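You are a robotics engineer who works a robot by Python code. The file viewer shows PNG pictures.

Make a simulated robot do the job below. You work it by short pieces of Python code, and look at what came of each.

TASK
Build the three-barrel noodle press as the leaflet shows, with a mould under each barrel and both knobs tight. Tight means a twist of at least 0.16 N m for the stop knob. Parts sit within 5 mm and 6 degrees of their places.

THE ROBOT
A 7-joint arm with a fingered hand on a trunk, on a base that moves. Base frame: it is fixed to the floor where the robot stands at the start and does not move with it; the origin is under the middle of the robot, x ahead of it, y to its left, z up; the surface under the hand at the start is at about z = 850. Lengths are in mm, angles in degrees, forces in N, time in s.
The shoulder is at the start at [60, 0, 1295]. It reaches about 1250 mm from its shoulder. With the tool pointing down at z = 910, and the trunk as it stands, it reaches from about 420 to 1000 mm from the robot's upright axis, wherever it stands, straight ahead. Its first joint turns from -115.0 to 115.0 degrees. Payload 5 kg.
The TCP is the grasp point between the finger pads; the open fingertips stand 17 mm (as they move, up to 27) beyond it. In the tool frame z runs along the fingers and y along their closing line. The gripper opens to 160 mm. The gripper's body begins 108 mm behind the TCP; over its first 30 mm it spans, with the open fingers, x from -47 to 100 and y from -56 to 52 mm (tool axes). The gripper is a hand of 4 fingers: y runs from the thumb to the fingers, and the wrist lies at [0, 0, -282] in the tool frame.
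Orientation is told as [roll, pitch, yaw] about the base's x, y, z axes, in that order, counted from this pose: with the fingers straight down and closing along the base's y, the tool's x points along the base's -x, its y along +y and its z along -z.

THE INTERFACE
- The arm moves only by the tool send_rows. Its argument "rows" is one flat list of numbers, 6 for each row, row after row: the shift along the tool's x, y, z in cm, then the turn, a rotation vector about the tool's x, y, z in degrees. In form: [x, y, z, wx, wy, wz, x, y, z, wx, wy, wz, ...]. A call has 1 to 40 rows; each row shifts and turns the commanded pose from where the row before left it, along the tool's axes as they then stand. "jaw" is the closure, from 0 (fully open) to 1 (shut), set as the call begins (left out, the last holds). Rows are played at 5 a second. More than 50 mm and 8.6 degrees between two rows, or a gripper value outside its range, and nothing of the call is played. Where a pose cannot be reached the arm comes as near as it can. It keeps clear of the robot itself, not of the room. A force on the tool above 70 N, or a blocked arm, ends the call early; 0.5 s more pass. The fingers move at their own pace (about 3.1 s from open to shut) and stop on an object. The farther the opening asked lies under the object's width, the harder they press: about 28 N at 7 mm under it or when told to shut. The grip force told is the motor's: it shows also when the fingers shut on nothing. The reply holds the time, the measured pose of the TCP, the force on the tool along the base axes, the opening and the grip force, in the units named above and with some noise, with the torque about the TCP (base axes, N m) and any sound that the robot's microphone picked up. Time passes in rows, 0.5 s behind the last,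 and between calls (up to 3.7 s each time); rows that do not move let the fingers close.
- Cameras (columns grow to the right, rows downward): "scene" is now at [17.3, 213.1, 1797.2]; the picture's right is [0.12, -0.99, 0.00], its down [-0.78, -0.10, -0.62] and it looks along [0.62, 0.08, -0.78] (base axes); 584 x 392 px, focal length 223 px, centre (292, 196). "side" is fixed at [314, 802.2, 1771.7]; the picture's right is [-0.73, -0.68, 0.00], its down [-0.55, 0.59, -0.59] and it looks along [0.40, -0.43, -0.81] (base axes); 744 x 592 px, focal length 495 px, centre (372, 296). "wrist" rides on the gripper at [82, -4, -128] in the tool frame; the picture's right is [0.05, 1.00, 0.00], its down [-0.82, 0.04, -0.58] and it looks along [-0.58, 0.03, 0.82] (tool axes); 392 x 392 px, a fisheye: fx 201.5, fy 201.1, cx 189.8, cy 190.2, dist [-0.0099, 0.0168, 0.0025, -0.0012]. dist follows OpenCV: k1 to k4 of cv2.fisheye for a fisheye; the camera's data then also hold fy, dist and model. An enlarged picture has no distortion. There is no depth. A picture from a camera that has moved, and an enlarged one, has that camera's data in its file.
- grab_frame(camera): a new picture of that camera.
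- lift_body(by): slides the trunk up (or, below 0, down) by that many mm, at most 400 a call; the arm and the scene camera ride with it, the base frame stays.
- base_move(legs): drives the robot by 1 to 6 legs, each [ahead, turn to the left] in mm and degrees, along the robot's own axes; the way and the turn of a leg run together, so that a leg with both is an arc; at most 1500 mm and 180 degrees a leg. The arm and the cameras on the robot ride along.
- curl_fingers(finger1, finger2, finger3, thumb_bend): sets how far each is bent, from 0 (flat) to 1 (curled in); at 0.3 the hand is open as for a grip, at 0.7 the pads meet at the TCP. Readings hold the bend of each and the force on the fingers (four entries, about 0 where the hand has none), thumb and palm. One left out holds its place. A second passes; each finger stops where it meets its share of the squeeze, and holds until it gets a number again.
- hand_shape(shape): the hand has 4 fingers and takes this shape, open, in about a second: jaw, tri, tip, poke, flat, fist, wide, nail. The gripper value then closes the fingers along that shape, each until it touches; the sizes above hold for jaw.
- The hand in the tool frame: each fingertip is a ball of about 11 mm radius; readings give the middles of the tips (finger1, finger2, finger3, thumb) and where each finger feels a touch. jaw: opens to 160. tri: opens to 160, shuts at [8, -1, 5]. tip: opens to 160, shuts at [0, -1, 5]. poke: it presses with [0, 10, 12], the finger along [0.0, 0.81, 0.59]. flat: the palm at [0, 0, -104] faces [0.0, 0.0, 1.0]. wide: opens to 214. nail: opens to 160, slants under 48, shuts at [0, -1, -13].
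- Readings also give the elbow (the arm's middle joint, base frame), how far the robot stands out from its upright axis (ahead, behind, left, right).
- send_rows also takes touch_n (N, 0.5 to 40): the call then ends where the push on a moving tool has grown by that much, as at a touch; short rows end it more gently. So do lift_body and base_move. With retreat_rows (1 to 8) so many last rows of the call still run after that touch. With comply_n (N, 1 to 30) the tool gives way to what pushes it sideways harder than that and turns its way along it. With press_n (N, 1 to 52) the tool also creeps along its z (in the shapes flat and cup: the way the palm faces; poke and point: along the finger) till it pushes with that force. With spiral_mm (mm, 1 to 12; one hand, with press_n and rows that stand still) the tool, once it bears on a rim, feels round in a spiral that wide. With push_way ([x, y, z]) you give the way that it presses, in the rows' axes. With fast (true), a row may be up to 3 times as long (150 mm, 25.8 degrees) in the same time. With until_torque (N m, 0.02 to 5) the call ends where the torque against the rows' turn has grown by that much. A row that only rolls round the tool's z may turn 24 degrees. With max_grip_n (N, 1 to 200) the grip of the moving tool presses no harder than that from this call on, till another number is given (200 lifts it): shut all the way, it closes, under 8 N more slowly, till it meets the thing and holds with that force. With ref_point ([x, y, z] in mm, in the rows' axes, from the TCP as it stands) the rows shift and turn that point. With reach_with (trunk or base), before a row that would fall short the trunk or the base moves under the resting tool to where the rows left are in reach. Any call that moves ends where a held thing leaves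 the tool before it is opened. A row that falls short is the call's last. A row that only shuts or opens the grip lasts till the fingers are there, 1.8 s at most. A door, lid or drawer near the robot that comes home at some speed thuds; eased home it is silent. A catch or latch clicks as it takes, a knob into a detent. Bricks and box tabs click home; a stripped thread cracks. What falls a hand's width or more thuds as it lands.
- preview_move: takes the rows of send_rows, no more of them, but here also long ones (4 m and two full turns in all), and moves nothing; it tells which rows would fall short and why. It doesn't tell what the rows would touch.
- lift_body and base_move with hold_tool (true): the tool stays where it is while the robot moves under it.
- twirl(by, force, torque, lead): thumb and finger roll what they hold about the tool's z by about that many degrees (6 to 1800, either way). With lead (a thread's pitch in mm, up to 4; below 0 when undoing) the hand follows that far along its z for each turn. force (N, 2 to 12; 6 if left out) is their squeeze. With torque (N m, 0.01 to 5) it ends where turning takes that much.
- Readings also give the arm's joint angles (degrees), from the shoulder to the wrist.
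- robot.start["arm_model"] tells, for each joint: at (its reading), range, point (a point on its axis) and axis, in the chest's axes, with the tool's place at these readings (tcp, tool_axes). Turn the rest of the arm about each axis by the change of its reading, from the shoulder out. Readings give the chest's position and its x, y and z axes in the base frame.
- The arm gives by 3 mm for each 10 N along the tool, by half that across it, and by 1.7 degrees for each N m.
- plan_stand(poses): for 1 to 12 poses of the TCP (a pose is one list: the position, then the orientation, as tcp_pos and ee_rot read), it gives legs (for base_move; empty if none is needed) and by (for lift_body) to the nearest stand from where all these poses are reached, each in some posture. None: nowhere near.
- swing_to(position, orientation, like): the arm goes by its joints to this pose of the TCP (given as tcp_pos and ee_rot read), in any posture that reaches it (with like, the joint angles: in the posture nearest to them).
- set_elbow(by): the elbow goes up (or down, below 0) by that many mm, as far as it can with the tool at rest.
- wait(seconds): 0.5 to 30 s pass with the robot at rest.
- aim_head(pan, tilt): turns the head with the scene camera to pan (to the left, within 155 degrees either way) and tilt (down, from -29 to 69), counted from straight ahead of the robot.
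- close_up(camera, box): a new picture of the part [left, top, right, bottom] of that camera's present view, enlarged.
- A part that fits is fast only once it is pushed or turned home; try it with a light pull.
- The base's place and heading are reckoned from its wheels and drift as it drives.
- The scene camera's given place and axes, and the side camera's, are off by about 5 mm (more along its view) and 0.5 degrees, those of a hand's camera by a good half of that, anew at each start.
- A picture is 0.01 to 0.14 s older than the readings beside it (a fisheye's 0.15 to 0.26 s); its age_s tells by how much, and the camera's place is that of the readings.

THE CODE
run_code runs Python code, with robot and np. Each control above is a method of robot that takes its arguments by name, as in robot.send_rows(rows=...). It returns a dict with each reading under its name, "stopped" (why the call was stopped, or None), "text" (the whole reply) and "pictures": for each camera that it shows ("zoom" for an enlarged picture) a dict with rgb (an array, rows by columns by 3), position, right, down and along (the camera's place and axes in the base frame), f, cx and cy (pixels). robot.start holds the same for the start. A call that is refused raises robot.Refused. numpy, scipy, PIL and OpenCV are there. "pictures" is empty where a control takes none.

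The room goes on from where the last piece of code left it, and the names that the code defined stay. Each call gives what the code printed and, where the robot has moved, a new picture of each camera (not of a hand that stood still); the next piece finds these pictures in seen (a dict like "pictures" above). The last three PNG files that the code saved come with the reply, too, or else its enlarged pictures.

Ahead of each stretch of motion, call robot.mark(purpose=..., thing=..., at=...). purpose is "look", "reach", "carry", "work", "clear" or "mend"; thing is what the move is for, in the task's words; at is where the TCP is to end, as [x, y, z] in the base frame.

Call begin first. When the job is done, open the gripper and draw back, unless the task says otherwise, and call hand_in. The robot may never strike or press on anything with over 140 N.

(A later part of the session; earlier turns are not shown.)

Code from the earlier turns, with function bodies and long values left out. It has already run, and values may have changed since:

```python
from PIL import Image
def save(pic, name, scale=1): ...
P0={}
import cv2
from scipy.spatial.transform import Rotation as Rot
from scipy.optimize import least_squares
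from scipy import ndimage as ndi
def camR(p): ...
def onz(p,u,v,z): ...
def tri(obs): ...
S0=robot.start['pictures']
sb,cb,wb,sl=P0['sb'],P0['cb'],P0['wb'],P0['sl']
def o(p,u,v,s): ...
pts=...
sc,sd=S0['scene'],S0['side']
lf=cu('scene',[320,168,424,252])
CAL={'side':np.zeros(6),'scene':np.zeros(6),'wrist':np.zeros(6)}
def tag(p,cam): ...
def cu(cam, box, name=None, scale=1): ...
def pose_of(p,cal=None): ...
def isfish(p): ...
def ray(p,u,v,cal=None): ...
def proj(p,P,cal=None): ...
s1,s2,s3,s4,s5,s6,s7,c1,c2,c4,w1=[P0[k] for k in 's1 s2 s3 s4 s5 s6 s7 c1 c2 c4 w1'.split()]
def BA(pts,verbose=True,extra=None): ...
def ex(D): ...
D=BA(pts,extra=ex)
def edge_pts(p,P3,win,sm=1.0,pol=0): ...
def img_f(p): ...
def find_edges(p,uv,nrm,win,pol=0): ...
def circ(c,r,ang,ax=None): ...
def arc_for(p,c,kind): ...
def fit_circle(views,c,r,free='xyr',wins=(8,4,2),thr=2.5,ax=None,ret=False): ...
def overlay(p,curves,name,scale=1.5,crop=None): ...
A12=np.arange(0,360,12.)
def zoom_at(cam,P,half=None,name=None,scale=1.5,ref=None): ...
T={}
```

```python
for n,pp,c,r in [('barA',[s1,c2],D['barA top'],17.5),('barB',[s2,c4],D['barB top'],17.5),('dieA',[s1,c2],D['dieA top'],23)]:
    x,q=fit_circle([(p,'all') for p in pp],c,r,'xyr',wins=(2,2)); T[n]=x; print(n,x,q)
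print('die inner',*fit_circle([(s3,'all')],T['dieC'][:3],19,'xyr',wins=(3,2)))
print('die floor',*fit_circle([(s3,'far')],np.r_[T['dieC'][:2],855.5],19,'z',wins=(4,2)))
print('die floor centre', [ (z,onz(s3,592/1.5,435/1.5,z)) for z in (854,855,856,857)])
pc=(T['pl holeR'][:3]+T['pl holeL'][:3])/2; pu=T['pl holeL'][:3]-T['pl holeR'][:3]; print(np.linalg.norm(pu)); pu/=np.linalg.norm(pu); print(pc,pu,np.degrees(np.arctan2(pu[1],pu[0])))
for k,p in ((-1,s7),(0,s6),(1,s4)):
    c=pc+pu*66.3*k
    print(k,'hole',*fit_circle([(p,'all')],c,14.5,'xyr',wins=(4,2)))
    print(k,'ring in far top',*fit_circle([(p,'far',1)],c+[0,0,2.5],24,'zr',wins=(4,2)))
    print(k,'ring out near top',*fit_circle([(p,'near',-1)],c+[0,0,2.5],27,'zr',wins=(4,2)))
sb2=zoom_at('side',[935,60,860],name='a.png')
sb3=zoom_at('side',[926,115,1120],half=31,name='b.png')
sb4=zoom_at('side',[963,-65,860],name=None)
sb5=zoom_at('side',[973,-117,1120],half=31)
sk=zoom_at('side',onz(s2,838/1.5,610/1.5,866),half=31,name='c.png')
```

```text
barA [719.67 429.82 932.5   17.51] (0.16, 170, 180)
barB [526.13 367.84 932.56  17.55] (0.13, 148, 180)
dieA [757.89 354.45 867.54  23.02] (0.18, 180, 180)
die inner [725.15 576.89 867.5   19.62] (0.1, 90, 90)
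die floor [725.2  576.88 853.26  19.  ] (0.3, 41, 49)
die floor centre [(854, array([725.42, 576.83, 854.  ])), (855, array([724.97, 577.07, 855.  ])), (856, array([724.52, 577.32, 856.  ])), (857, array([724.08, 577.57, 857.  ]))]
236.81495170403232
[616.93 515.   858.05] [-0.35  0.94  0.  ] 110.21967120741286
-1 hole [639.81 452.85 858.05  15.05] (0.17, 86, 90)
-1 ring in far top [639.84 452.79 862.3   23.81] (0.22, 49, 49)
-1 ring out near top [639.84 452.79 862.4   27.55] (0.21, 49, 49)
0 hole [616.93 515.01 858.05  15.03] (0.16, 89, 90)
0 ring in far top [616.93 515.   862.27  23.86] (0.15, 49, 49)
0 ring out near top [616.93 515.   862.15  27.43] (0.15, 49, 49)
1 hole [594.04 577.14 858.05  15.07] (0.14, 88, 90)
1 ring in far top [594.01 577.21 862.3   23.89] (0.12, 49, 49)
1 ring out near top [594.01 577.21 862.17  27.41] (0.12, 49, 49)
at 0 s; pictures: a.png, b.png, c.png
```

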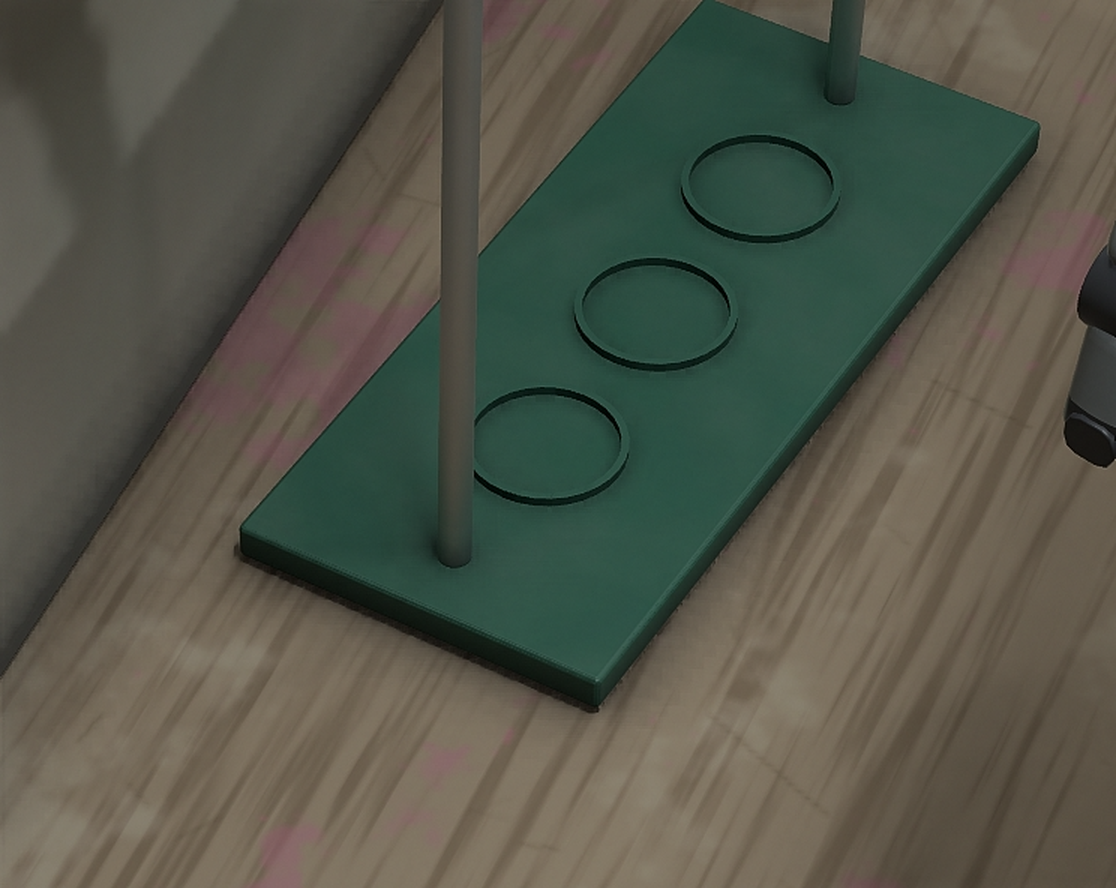

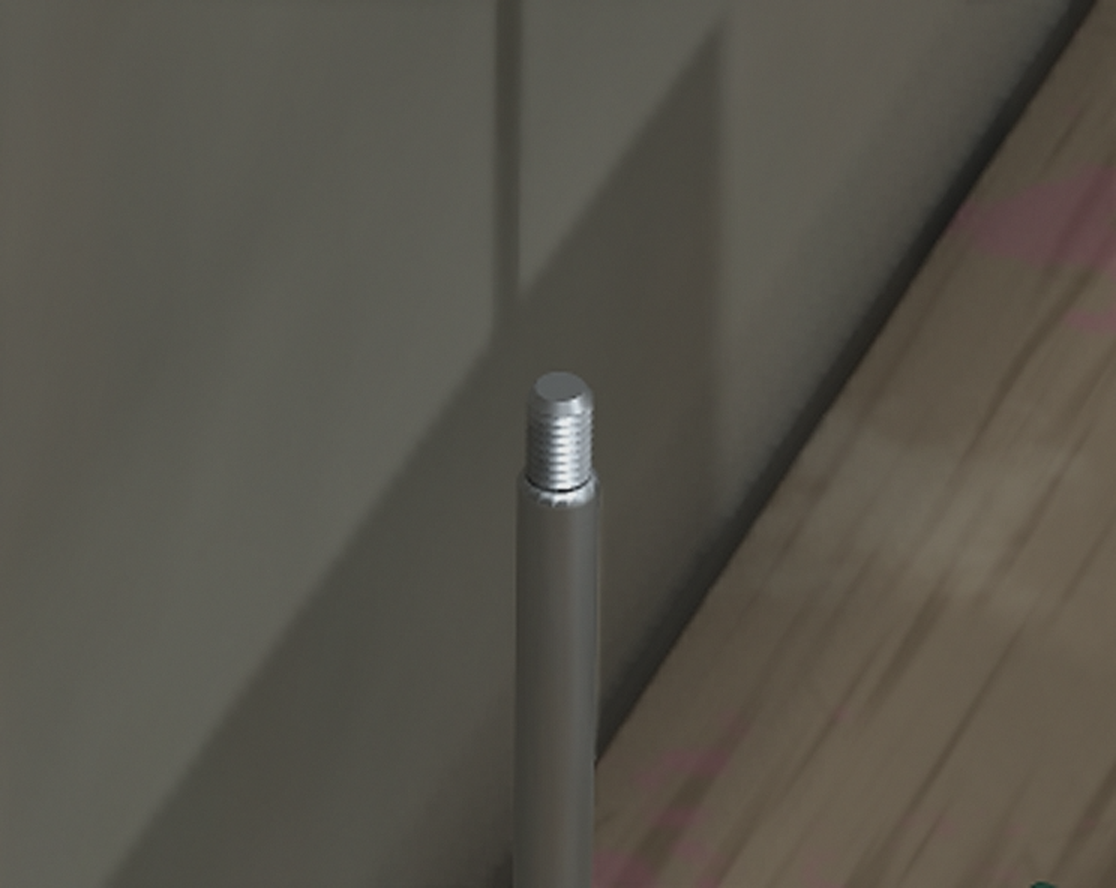

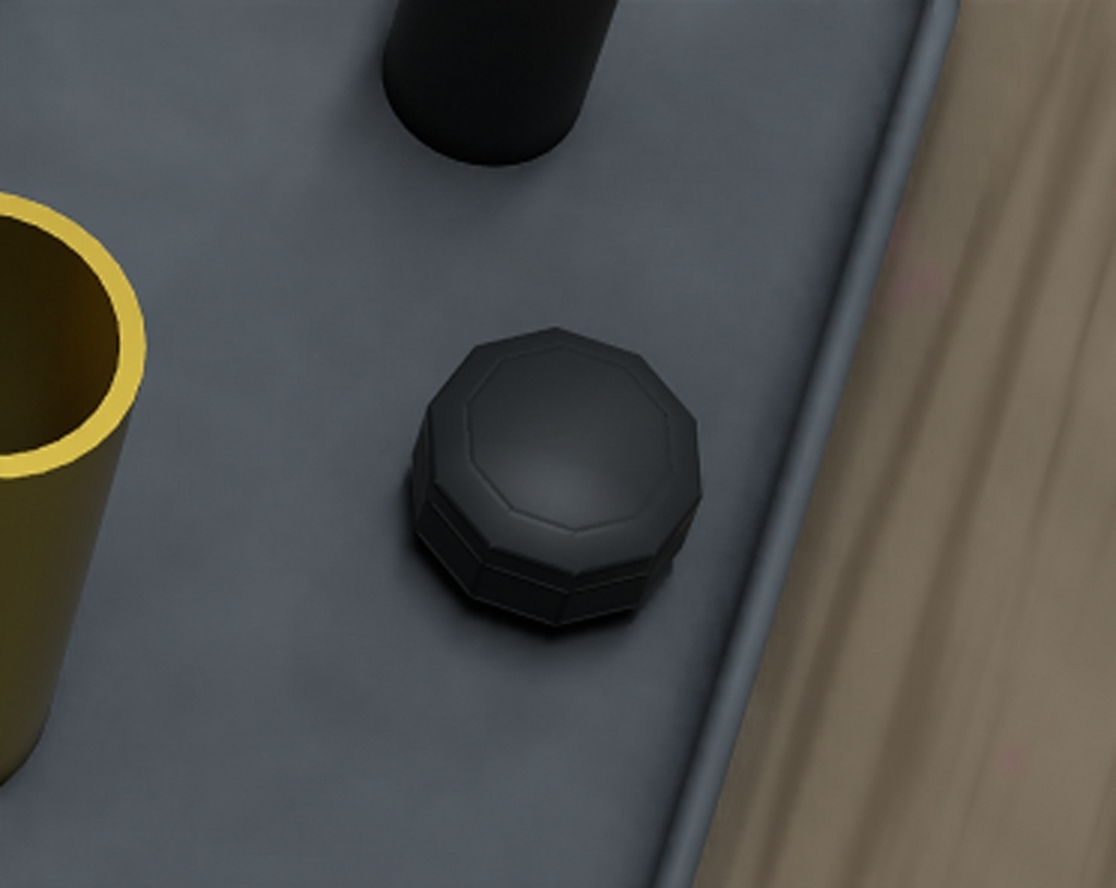

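```python
rodL=D['rodL foot'].copy(); rodR=D['rodR foot'].copy()
bc=(rodL+rodR)/2; bu=(rodL-rodR)/np.linalg.norm(rodL-rodR); print(bc,bu,np.degrees(np.arctan2(bu[1],bu[0])))
for k in (1,0,-1):
    c=bc+bu*66.2*k
    a=fit_circle([(sb2,'far',1)],c+[0,0,3],22,'zr',wins=(4,2)); b=fit_circle([(sb2,'near',-1)],c+[0,0,3],24,'zr',wins=(4,2)); print(k,a,b)
def zat(p,u,v,xy):
    o_,d=ray(p,u,v); s=np.dot(np.array(xy[:2])-o_[:2],d[:2])/np.dot(d[:2],d[:2]); return o_+s*d
print('stud top',zat(sb3,560/1.5,387/1.5,rodL),'shoulder',zat(sb3,558/1.5,474/1.5,rodL))
dist=np.dot(np.array([926,115,1120])-pose_of(sb3)[1],pose_of(sb3)[0][:,2]); mmpp=dist/sb3['f']/1.5; print('rod d',83*mmpp,'stud d',66*mmpp,'top d',50*mmpp)
print('pin top',zat(s6,763/1.5,127/1.5,T['plB']),zat(s3,837/1.5,192/1.5,T['plC']),zat(s1,362/1.5,110/1.5,T['plA']))
dist=np.dot(T['plB'][:3]-pose_of(s6)[1],pose_of(s6)[0][:,2]); print('pin d',28*dist/s6['f']/1.5)
print('knobB top',tri([o(sk,569,439,1.5),o(c4,905,409,2)]),'knobA top',tri([o(s1,226,697,1.5),o(c2,712,95,2)]))
print('cap tops',tri([o(s4,667,590,1.5),o(c4,146,157,2)]),tri([o(s5,311,607,1.5),o(c4,106,400,2)]),tri([o(s5,550,737,1.5),o(c4,97,509,2)]))
for n,p,c in [('capC',s4,onz(s4,667/1.5,590/1.5,869)),('capB',s5,onz(s5,311/1.5,607/1.5,869)),('capA',s5,onz(s5,550/1.5,737/1.5,869))]:
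    a=fit_circle([(p,'all'),(c4,'far')],c-[0,0,3],10,'xyzr',wins=(4,2)); b=fit_circle([(p,'near')],np.r_[a[0][:2],852.2],10,'xy',wins=(4,2)); print(n,a,b); T[n]=a[0]
for u,v in [(556,327),(640,355),(697,420),(701,497),(655,556),(572,572),(490,543),(434,482),(429,407),(476,346)]: print(onz(sk,u/1.5,v/1.5,867),end='')
print()
for u,v in [(415,530),(473,597),(563,625),(637,608)]: print(onz(sk,u/1.5,v/1.5,855),end='')
print()
# sticks, bar corners, tray corners
print('stick1',onz(s3,510/1.5,50/1.5,862),onz(s3,1046/1.5,248/1.5,862),onz(s3,1031/1.5,281/1.5,862),tri([o(s3,1031,281,1.5),o(c2,672,321,2)]))
print('stick2',onz(s4,72/1.5,8/1.5,862),onz(s4,647/1.5,246/1.5,862),onz(s4,627/1.5,284/1.5,862))
print('bar',[onz(p,u/1.5,v/1.5,868.4) for p,u,v in [(s7,510,152),(s7,730,231),(s7,635,8),(s7,745,48),(s5,75,267),(s5,275,355),(s5,42,483),(s5,152,530)]])
tr=cu('side',[210,260,510,560]); print('tray',[onz(tr,u,v,856) for u,v in [(311,33),(652,145),(520,576),(94,386)]])
print('shelf',tri([(tag(robot.grab_frame(camera='scene')['pictures']['scene'],'scene'),135,82),(sd,172,225)]))
cs=cu('scene',[110,0,300,90]); ss=cu('side',[100,100,300,260],'a.png',1.5)
sm=zoom_at('side',[663,686,865],half=31,name='b.png'); cm=zoom_at('scene',[663,686,865],half=24,name='c.png',scale=2)
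```

```text
[949.72  -0.93 860.17] [-0.2   0.98 -0.  ] 101.53457772395458
1 (array([936.48,  63.93, 863.42,  22.2 ]), (0.13, 49, 49)) (array([936.48,  63.93, 863.34,  24.38]), (0.09, 44, 44))
0 (array([949.72,  -0.93, 863.33,  22.22]), (0.11, 49, 49)) (array([949.72,  -0.93, 863.34,  24.45]), (0.11, 49, 49))
-1 (array([962.96, -65.79, 863.29,  22.2 ]), (0.09, 49, 49)) (array([962.96, -65.79, 863.28,  24.45]), (0.07, 49, 49))
stud top [ 925.81  115.05 1128.13] shoulder [ 925.87  115.1  1116.02]
rod d 9.96958168919916 stud d 7.92761917454391 top d 6.005772101927205
pin top [516.06 435.84 971.46] [676.37 534.69 971.6 ] [840.27 398.4  971.57]
pin d 5.7358856119917725
knobB top (array([483.71, 301.86, 871.41]), [0.1, 0.1]) knobA top (array([799.22, 494.59, 871.25]), [0.0, 0.0])
cap tops (array([568.33, 673.65, 865.57]), [0.4, 0.4]) (array([445.37, 646.62, 867.21]), [0.1, 0.1]) (array([396.65, 632.81, 866.31]), [0.0, 0.0])
capC (array([567.05, 674.21, 865.3 ,   9.92]), (0.1, 139, 139)) (array([567.03, 674.34, 852.2 ,  10.  ]), (0.09, 49, 49))
capB (array([445.28, 646.91, 865.34,   9.89]), (0.13, 139, 139)) (array([445.18, 647.02, 852.2 ,  10.  ]), (0.23, 49, 49))
capA (array([396.26, 633.11, 865.39,   9.9 ]), (0.08, 139, 139)) (array([396.08, 633.15, 852.2 ,  10.  ]), (0.13, 49, 49))
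[494.3  288.43 867.  ][485.04 284.86 867.  ][475.31 287.37 867.  ][469.23 295.22 867.  ][468.71 304.96 867.  ][474.45 313.01 867.  ][483.45 316.32 867.  ][492.74 314.32 867.  ][498.9  306.86 867.  ][499.62 296.73 867.  ]
[493.04 314.39 855.  ][483.04 316.86 855.  ][473.36 312.77 855.  ][468.4  305.25 855.  ]
stick1 [810.64 524.16 862.  ] [679.74 475.54 862.  ] [676.33 484.   862.  ] (array([675.12, 485.12, 865.45]), [0.2, 0.2])
stick2 [755.4  675.24 862.  ] [623.98 626.74 862.  ] [621.09 635.28 862.  ]
bar [array([616.45, 377.  , 868.4 ]), array([575.19, 361.97, 868.4 ]), array([619.42, 336.57, 868.4 ]), array([598.24, 329.17, 868.4 ]), array([523.43, 631.37, 868.4 ]), array([482.28, 616.75, 868.4 ]), array([499.25, 665.61, 868.4 ]), array([477.44, 657.34, 868.4 ])]
tray [array([879.63, 345.84, 856.  ]), array([491.79, 200.94, 856.  ]), array([332.3 , 633.21, 856.  ]), array([727.38, 779.7 , 856.  ])]
shelf (array([ 586.36,  719.25, 1520.33]), [0.2, 0.2])
at 0 s; pictures: a.png, b.png, c.png
```

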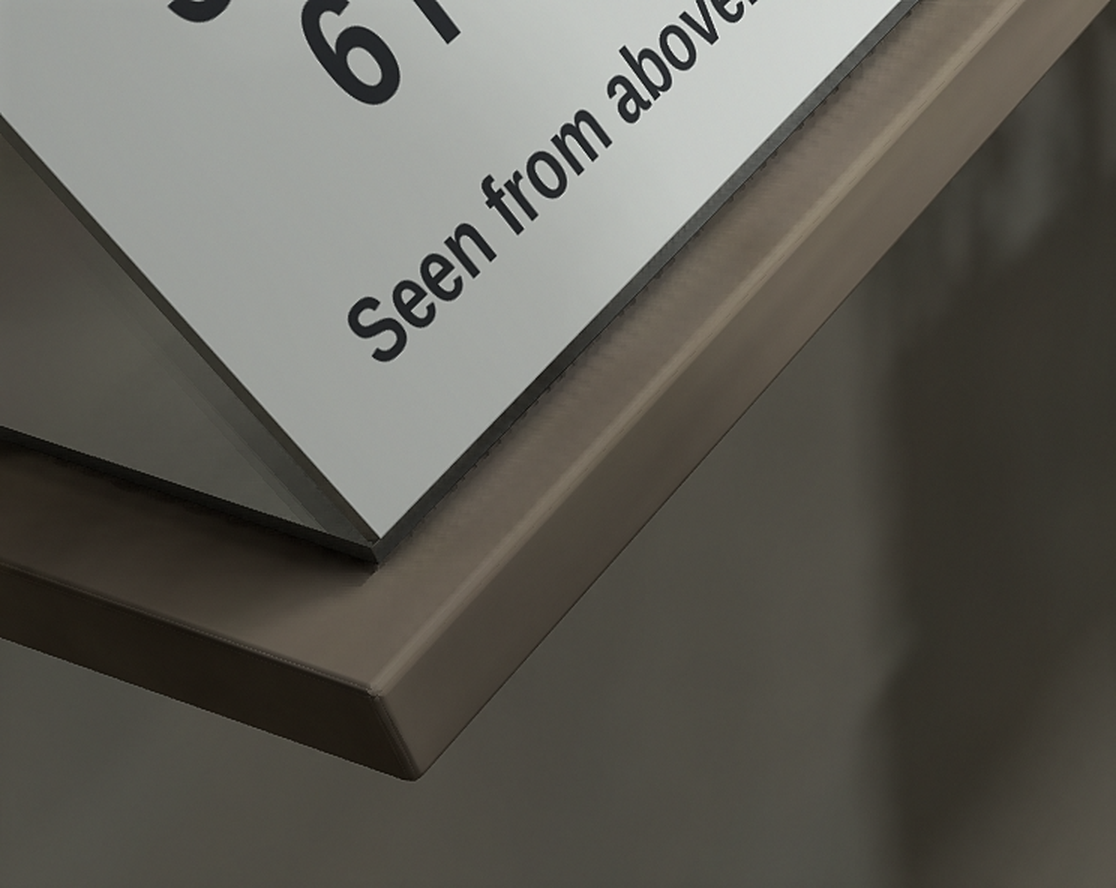

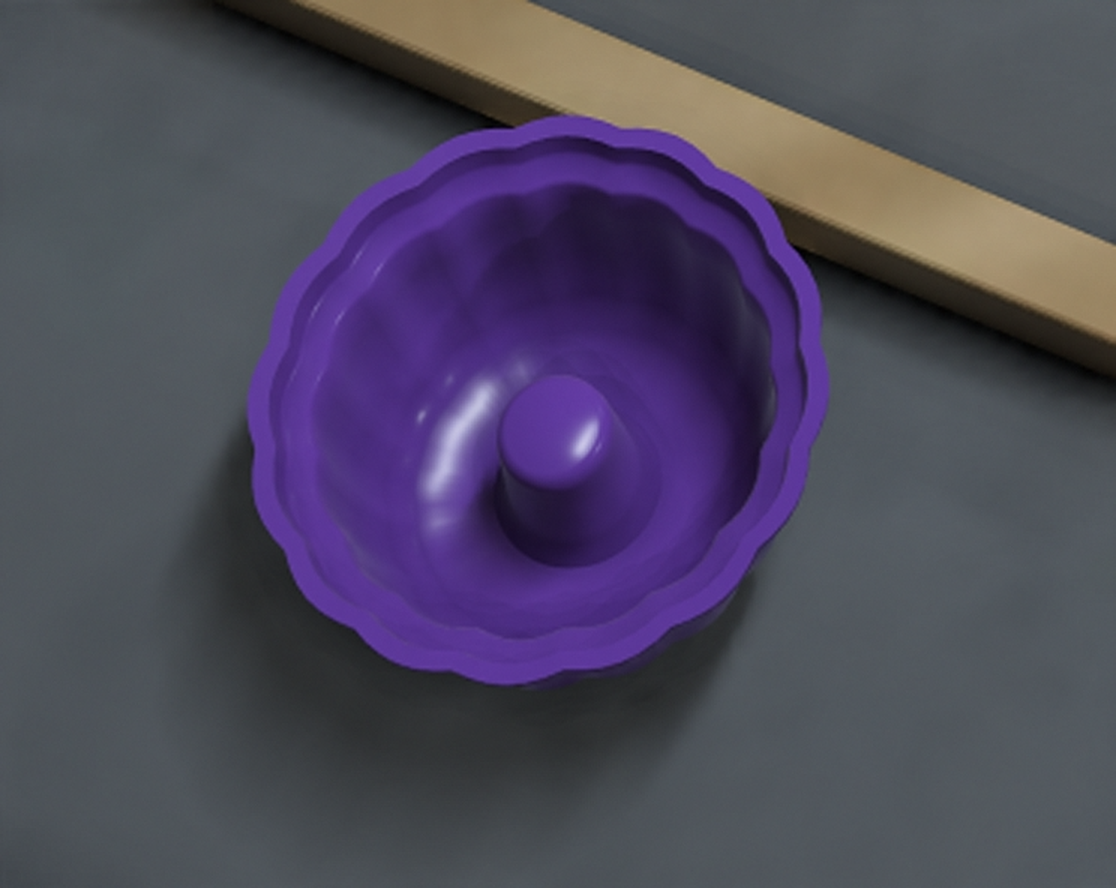

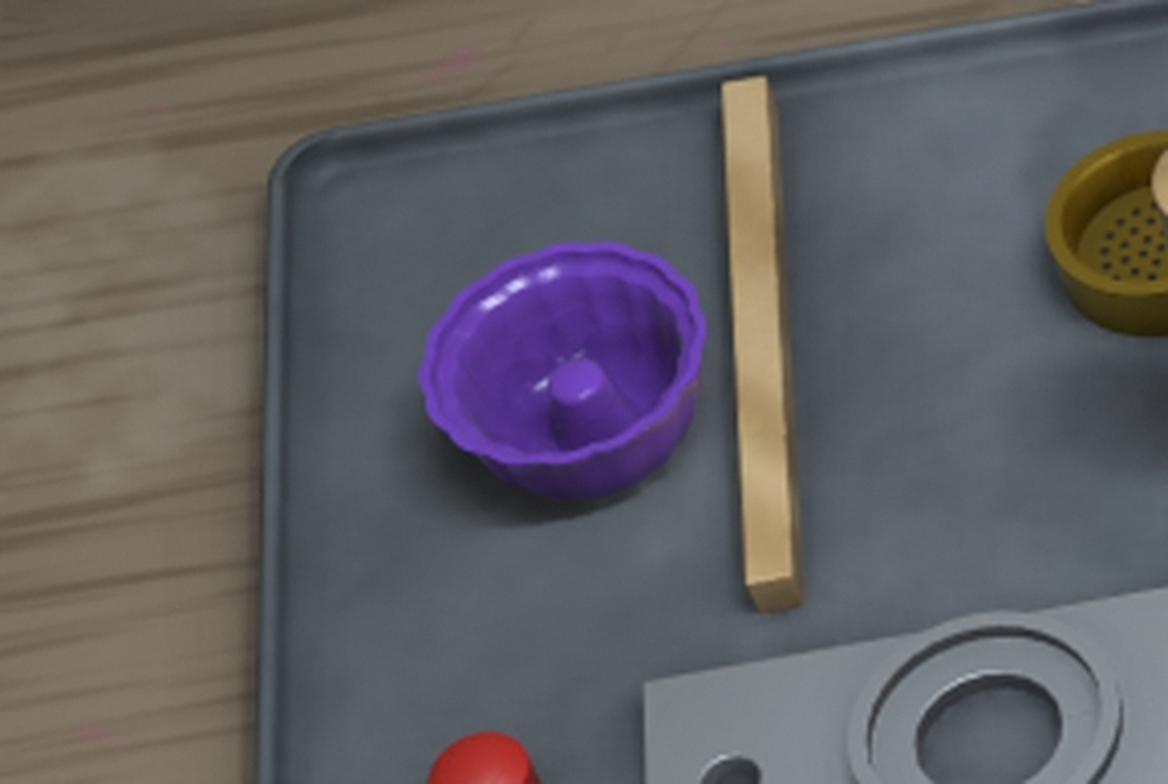

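```python
NT=np.array([0.938,0.3457,0]); NT/=np.linalg.norm(NT); ET=np.array([-NT[1],NT[0],0])
def onplane(p,u,v,n,d):
    o_,r=ray(p,u,v); return o_+r*(d-np.dot(n,o_))/np.dot(n,r)
X,e=tri([o(ss,377,692,1.5),o(cs,115,379,1.5)]); print('shelf top corner',X,e,X@NT)
X2,e=tri([o(ss,417,780,1.5),o(cs,129,403,1.5)]); print('shelf bottom corner',X2,e,X2@NT, zat(ss,417/1.5,780/1.5,X))
c3=P0['c3']
for u,v in [(450,232),(860,204)]: Y=onz(c3,u/2,v/2,X[2]); print('edge',Y,Y@NT,Y@ET)
for u,v in [(450,130),(870,103)]: Y=onz(c3,u/2,v/2,X[2]); print('back',Y,Y@NT,Y@ET)
W=[onz(sb,625/1.5,158/1.5,850), onz(sb,150/1.5,886/1.5,850), onz(sd,98,590,850)]; print([(w@NT,w@ET) for w in W])
for u,v in [(128,348),(118,290),(862,268),(866,238)]:
    Y=onplane(c3,u/2,v/2,NT,995); print('bracket',Y,Y@ET)
print('rods',rodL@NT,rodL@ET,rodR@NT,rodR@ET)
print('leaf TR',onz(lf,507,27,1110.5))
def TR(e): return Rot.from_euler('xyz',e,degrees=True).as_matrix()@np.diag([-1.,1,-1])
R0=TR([0,0,0]); p0=np.array([640.1,105.7,1144.1])
tl=lambda P:(np.array(P)-p0)@R0
for n,u,v,x in [('f1 pip',125,622,43),('f1 dip',72,703,42),('f1 base',262,512,40),('th mid',574,608,14),('th dip',600,688,12),('cam corner a',392,604,100),('cam corner b',462,598,100),('cam c',468,535,100),('cam d',403,530,100),('body l',213,440,25),('body r',603,350,10)]:
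    print(n,tl(onplane(cb,u/2,v/2,np.array([1.,0,0]),640.1-x)))
for n,u,v in [('cam1',765,160),('cam2',742,130),('cam3',705,205),('cam4',683,175),('cable',740,118),('cable2',640,85)]:
    print(n,tl(onplane(sl,u/1.5,v/1.5,np.array([0,1.,0]),102)))
h1=cu('side',[430,0,630,160],'a.png',1.5); h2=cu('scene',[320,70,410,160],'b.png',2)
```

```text
shelf top corner [ 589.01  721.39 1519.27] [0.7, 0.7] 802.133390724263
shelf bottom corner [ 589.18  721.54 1503.98] [0.3, 0.3] 802.3496815321731 [ 589.07  721.6  1503.69]
edge [ 740.15  306.56 1519.27] 800.499722675474 31.6926667107239
edge [ 836.47   -8.58 1519.27] 781.8959233906692 -297.31141653958116
back [ 961.98  335.33 1519.27] 1018.5859413154807 -18.024026786820183
back [1092.12  -57.06 1519.27] 1005.0051318378358 -431.2087281980326
[(np.float64(1007.2976224516168), np.float64(-790.9545819503933)), (np.float64(1014.2314754881031), np.float64(-84.37666563401041)), (np.float64(1015.8373562195445), np.float64(739.5073772645393))]
bracket [ 826.51  634.68 1364.22] 309.7025607747484
bracket [ 828.5   629.28 1418.85] 303.9443912596529
bracket [1098.67 -103.78 1366.64] -477.3141048293024
bracket [1096.02  -96.58 1398.07] -469.63657937771916
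rods 908.7304646730571 -212.104676706555 872.878012526543 -446.48926930034577
leaf TR [ 766.53 -242.8  1110.5 ]
f1 pip [ 43.    73.94 -57.79]
f1 dip [ 42.    87.16 -16.42]
f1 base [  40.     38.04 -107.4 ]
th mid [ 14.   -68.44 -53.45]
th dip [ 12.   -85.84 -15.65]
cam corner a [ 100.      5.11 -133.84]
cam corner b [ 100.    -13.11 -138.67]
cam c [ 100.     -9.93 -162.45]
cam d [ 100.      7.27 -162.12]
body l [  25.     54.81 -120.82]
body r [  10.    -53.31 -155.17]
cam1 [ 105.82   -3.7  -151.39]
cam2 [  92.57   -3.7  -159.18]
cam3 [  88.67   -3.7  -120.77]
cam4 [  75.31   -3.7  -129.12]
cable [  90.08   -3.7  -163.6 ]
cable2 [  45.24   -3.7  -158.38]
at 0 s; pictures: a.png, b.png
```

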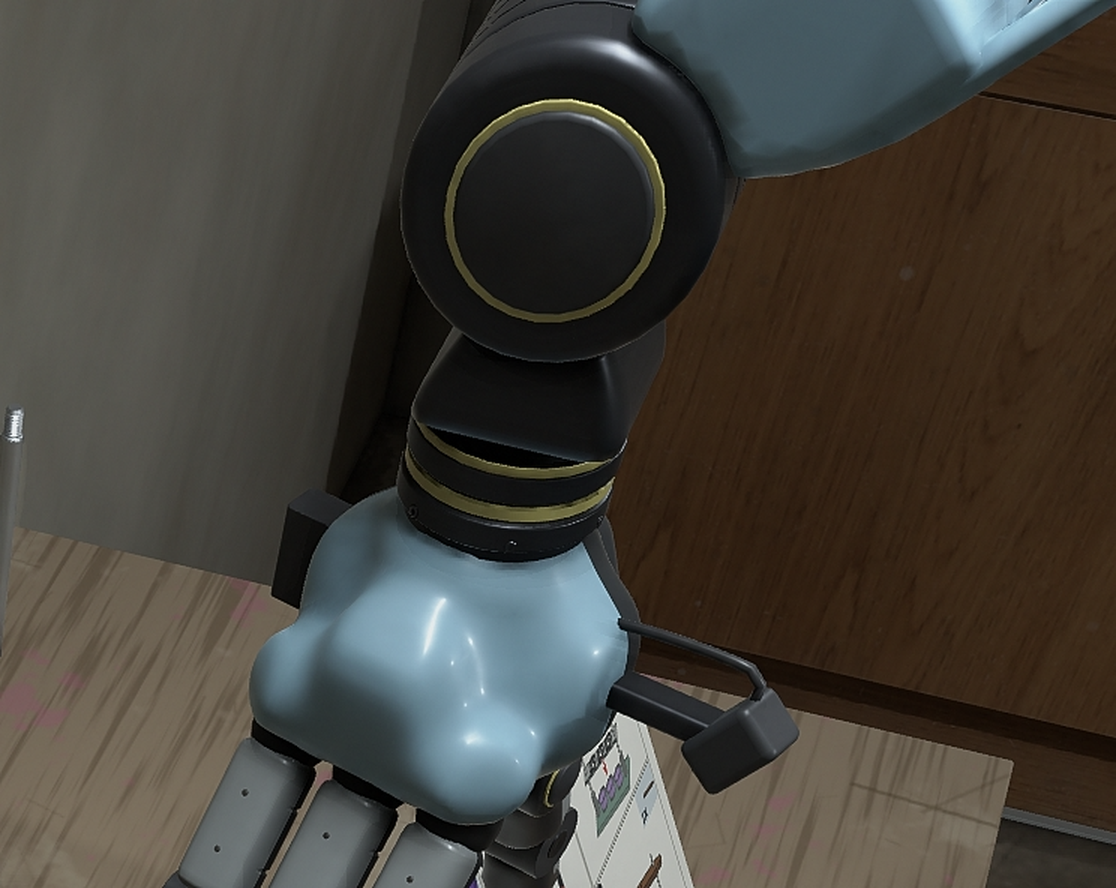

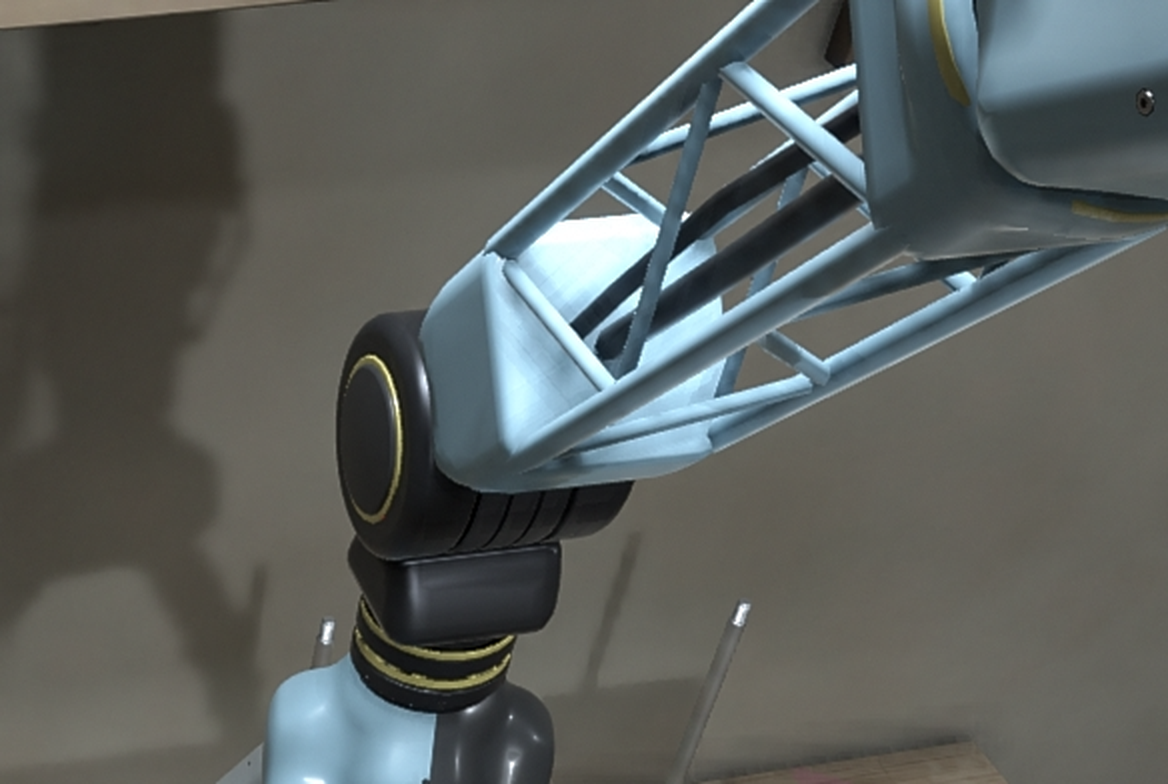

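```python
cu('scene',[180,70,240,110],'a.png',1.5)
AM=robot.start['arm_model']
Q0=np.array(AM['at']); AP=np.array(AM['point']); AX=np.array(AM['axis']); AX/=np.linalg.norm(AX,axis=1)[:,None]; QR=np.array(AM['range'])
TCP0=np.array(AM['tcp']); RT0=np.array(AM['tool_axes']).T
def fk(q,chest):
    R=np.eye(3); t=np.array(chest,float); P=[]; A=[]
    for i in range(7):
        P.append(R@AP[i]+t); A.append(R@AX[i])
        Ri=Rot.from_rotvec(AX[i]*np.radians(q[i]-Q0[i])).as_matrix()
        t=t+R@(AP[i]-Ri@AP[i]); R=R@Ri
    return R@TCP0+t, R@RT0, np.array(P), np.array(A)
def ik(p,R,q,chest,it=60,qref=None):
    q=np.array(q,float)
    for _ in range(it):
        pp,RR,P,A=fk(q,chest)
        e=np.r_[(p-pp)/300,Rot.from_matrix(R@RR.T).as_rotvec()]
        if np.linalg.norm(e)<2e-4: break
        J=np.r_[np.cross(A,pp-P).T/300,A.T]
        dq=J.T@np.linalg.solve(J@J.T+1e-4*np.eye(6),e)
        dq*=min(1,0.2/np.abs(dq).max())
        q=np.clip(q+np.degrees(dq),QR[:,0],QR[:,1])
    return q,np.linalg.norm(e)
print(fk(Q0,[0,0,1295])[:3])
w=np.array([640,105.8,1426.]); 
a=fk(Q0,[0,0,1295])[3][5]
for u,v in [(401,205),(557,360),(724,205),(557,210)]: print(onplane(h1,u/1.5,v/1.5,a,a@w+45)-w-45*a)
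print(robot.preview_move(rows=[0,30,10,0,0,0])['text'])
r=robot.plan_stand(poses=[[973,-117,1148,0,0,0],[926,115,1148,0,0,0],[663,686,880,0,0,0],[963,-66,885,0,0,0],[396,633,870,0,0,0]]); print(r['text'])
```

```text
(array([ 640.1,  105.7, 1144.1]), array([[-1.,  0.,  0.],
       [ 0.,  1., -0.],
       [-0., -0., -1.]]), array([[  59.9,   -0.1, 1195.1],
       [  59.9,   -0.1, 1295.1],
       [ 122.7,   -2.2, 1431. ],
       [ 307.4,    2.9, 1730.7],
       [ 435.3,   38.1, 1653.1],
       [ 640. ,  105.8, 1425.8],
       [ 640.1,  105.8, 1355.8]]))
[35.01 11.61 -4.79]
[-10.56  -3.52 -34.87]
[-38.4  -12.72  10.98]
[-1.58 -0.52  1.83]
every row is in reach
fingertips at the last pose, as now bent (base frame): [[610.0, 496.0, 1037.0], [640.0, 496.0, 1037.0], [670.0, 496.0, 1037.0], [640.0, 314.0, 1040.0]]
legs: [[75.0, 0.0]]
by: 0.0
at 0 s; pictures: scene, wrist, side, a.png
```

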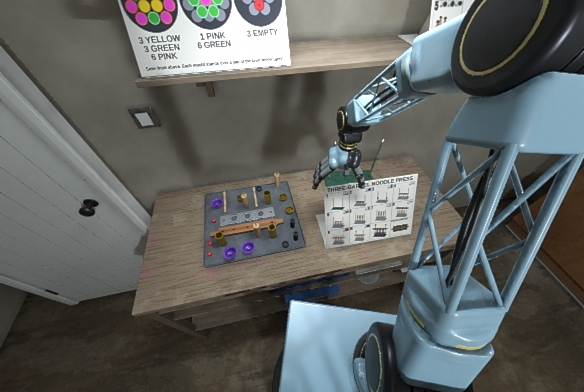

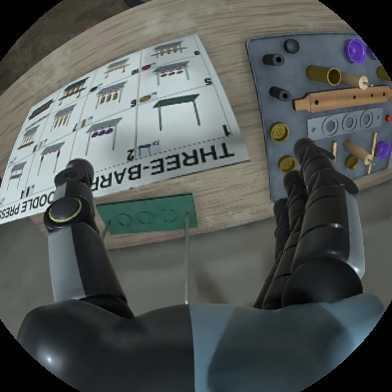

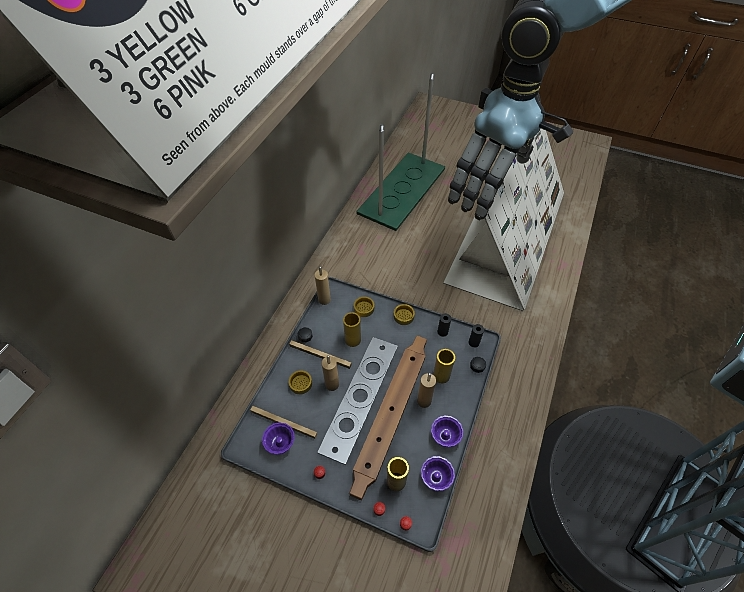

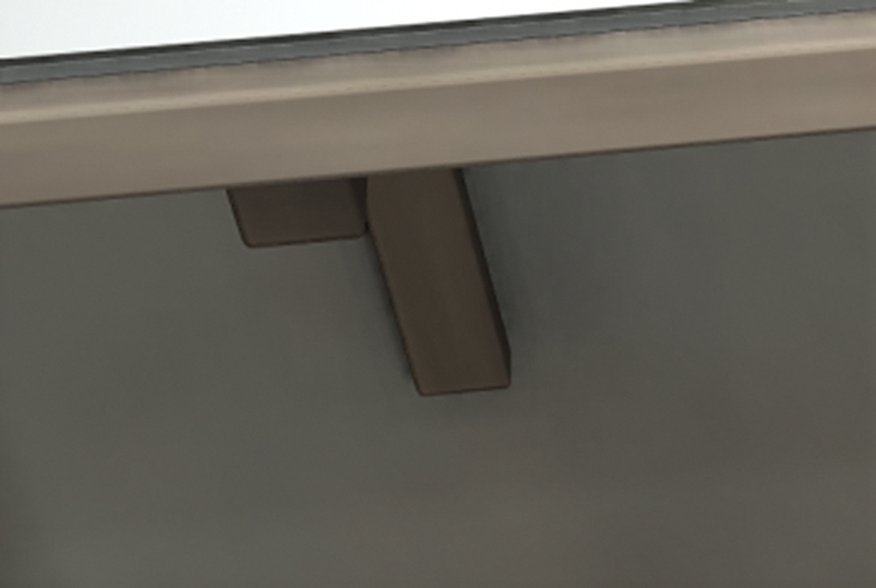

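```python
bk=cu('scene',[180,70,240,110]); Y=onplane(bk,305/1.5,243/1.5,ET,307); print('bracket front low',Y,Y@NT)
for i in range(4):
    r=robot.grab_frame(camera='wrist'); p=r['pictures']['wrist']
    print(p['position'].tolist(),p['along'].tolist(),p['right'].tolist(),[ (k,r[k]) for k in r if k in('tcp_pos','ee_rot','t')])
print(r.keys(), r['text'])
BZ=np.degrees(np.arctan2(bu[1],bu[0]))-90; print('press yaw',BZ)
def RY(yaw,tilt=0,tx=0):
    # tilt>0: camera side (+x) goes under, hand leans to the camera side; tx>0: leans to the fingers' side
    return TR([0,0,yaw])@Rot.from_euler('y',-tilt,degrees=True).as_matrix()@Rot.from_euler('x',tx,degrees=True).as_matrix()
print(RY(0,30)@np.array([0,0,-282.]), RY(0,0,10)@np.array([0,0,-282.]))
def rows_between(p,R,poses):
    rows=[]
    for p2,R2 in poses:
        rows+=list(R.T@(np.array(p2)-p)/10)+list(np.degrees(Rot.from_matrix(R.T@R2).as_rotvec())); p,R=np.array(p2,float),R2
    return [float(x) for x in rows]
for name,pp,RR in [('knobR',[973,-117,1150],RY(0)),('knobL',[926,115,1150],RY(0)),('mC',[663,686,890],RY(60,8)),('ring3',[963,-66,895],RY(60,-15)),('ring3b',[963,-66,895],RY(-78,8)),('ring1',[936,64,895],RY(76,8)),('capA',[396,633,875],RY(60))]:
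    print(name,robot.preview_move(rows=rows_between(p0,R0,[(pp,RR)]))['text'])
```

```text
bracket front low [ 648.37  566.14 1489.19] 804.1438708305907
[559.7, 101.6, 1271.6] [0.5767, 0.028, -0.8164] [-0.0504, 0.9988, -0.0014] []
[559.7, 101.6, 1271.6] [0.5767, 0.028, -0.8164] [-0.0504, 0.9988, -0.0014] []
[559.7, 101.6, 1271.6] [0.5767, 0.028, -0.8164] [-0.0504, 0.9988, -0.0014] []
[559.7, 101.6, 1271.6] [0.5767, 0.028, -0.8164] [-0.0504, 0.9988, -0.0014] []
dict_keys(['stopped', 'text', 'taken', 'pictures']) taken
press yaw 11.534577723954584
[-141.      0.    244.22] [  0.    48.97 277.72]
knobR every row is in reach
fingertips at the last pose, as now bent (base frame): [[943.0, -27.0, 1143.0], [973.0, -27.0, 1143.0], [1003.0, -27.0, 1143.0], [973.0, -209.0, 1146.0]]
knobL every row is in reach
fingertips at the last pose, as now bent (base frame): [[896.0, 205.0, 1143.0], [926.0, 205.0, 1143.0], [956.0, 205.0, 1143.0], [926.0, 23.0, 1146.0]]
mC every row is in reach
fingertips at the last pose, as now bent (base frame): [[571.0, 706.0, 878.0], [586.0, 732.0, 883.0], [601.0, 758.0, 887.0], [743.0, 640.0, 886.0]]
ring3 every row is in reach
fingertips at the last pose, as now bent (base frame): [[870.0, -48.0, 896.0], [884.0, -23.0, 888.0], [899.0, 2.0, 880.0], [1042.0, -113.0, 891.0]]
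ring3b every row is in reach
fingertips at the last pose, as now bent (base frame): [[1045.0, -19.0, 884.0], [1051.0, -48.0, 888.0], [1058.0, -77.0, 892.0], [873.0, -86.0, 891.0]]
ring1 every row is in reach
fingertips at the last pose, as now bent (base frame): [[842.0, 58.0, 884.0], [849.0, 87.0, 888.0], [856.0, 116.0, 892.0], [1026.0, 42.0, 891.0]]
capA every row is in reach
fingertips at the last pose, as now bent (base frame): [[303.0, 652.0, 867.0], [318.0, 678.0, 867.0], [333.0, 704.0, 867.0], [476.0, 587.0, 871.0]]
at 0 s; pictures: scene, wrist, side, 052_zoom.png
```

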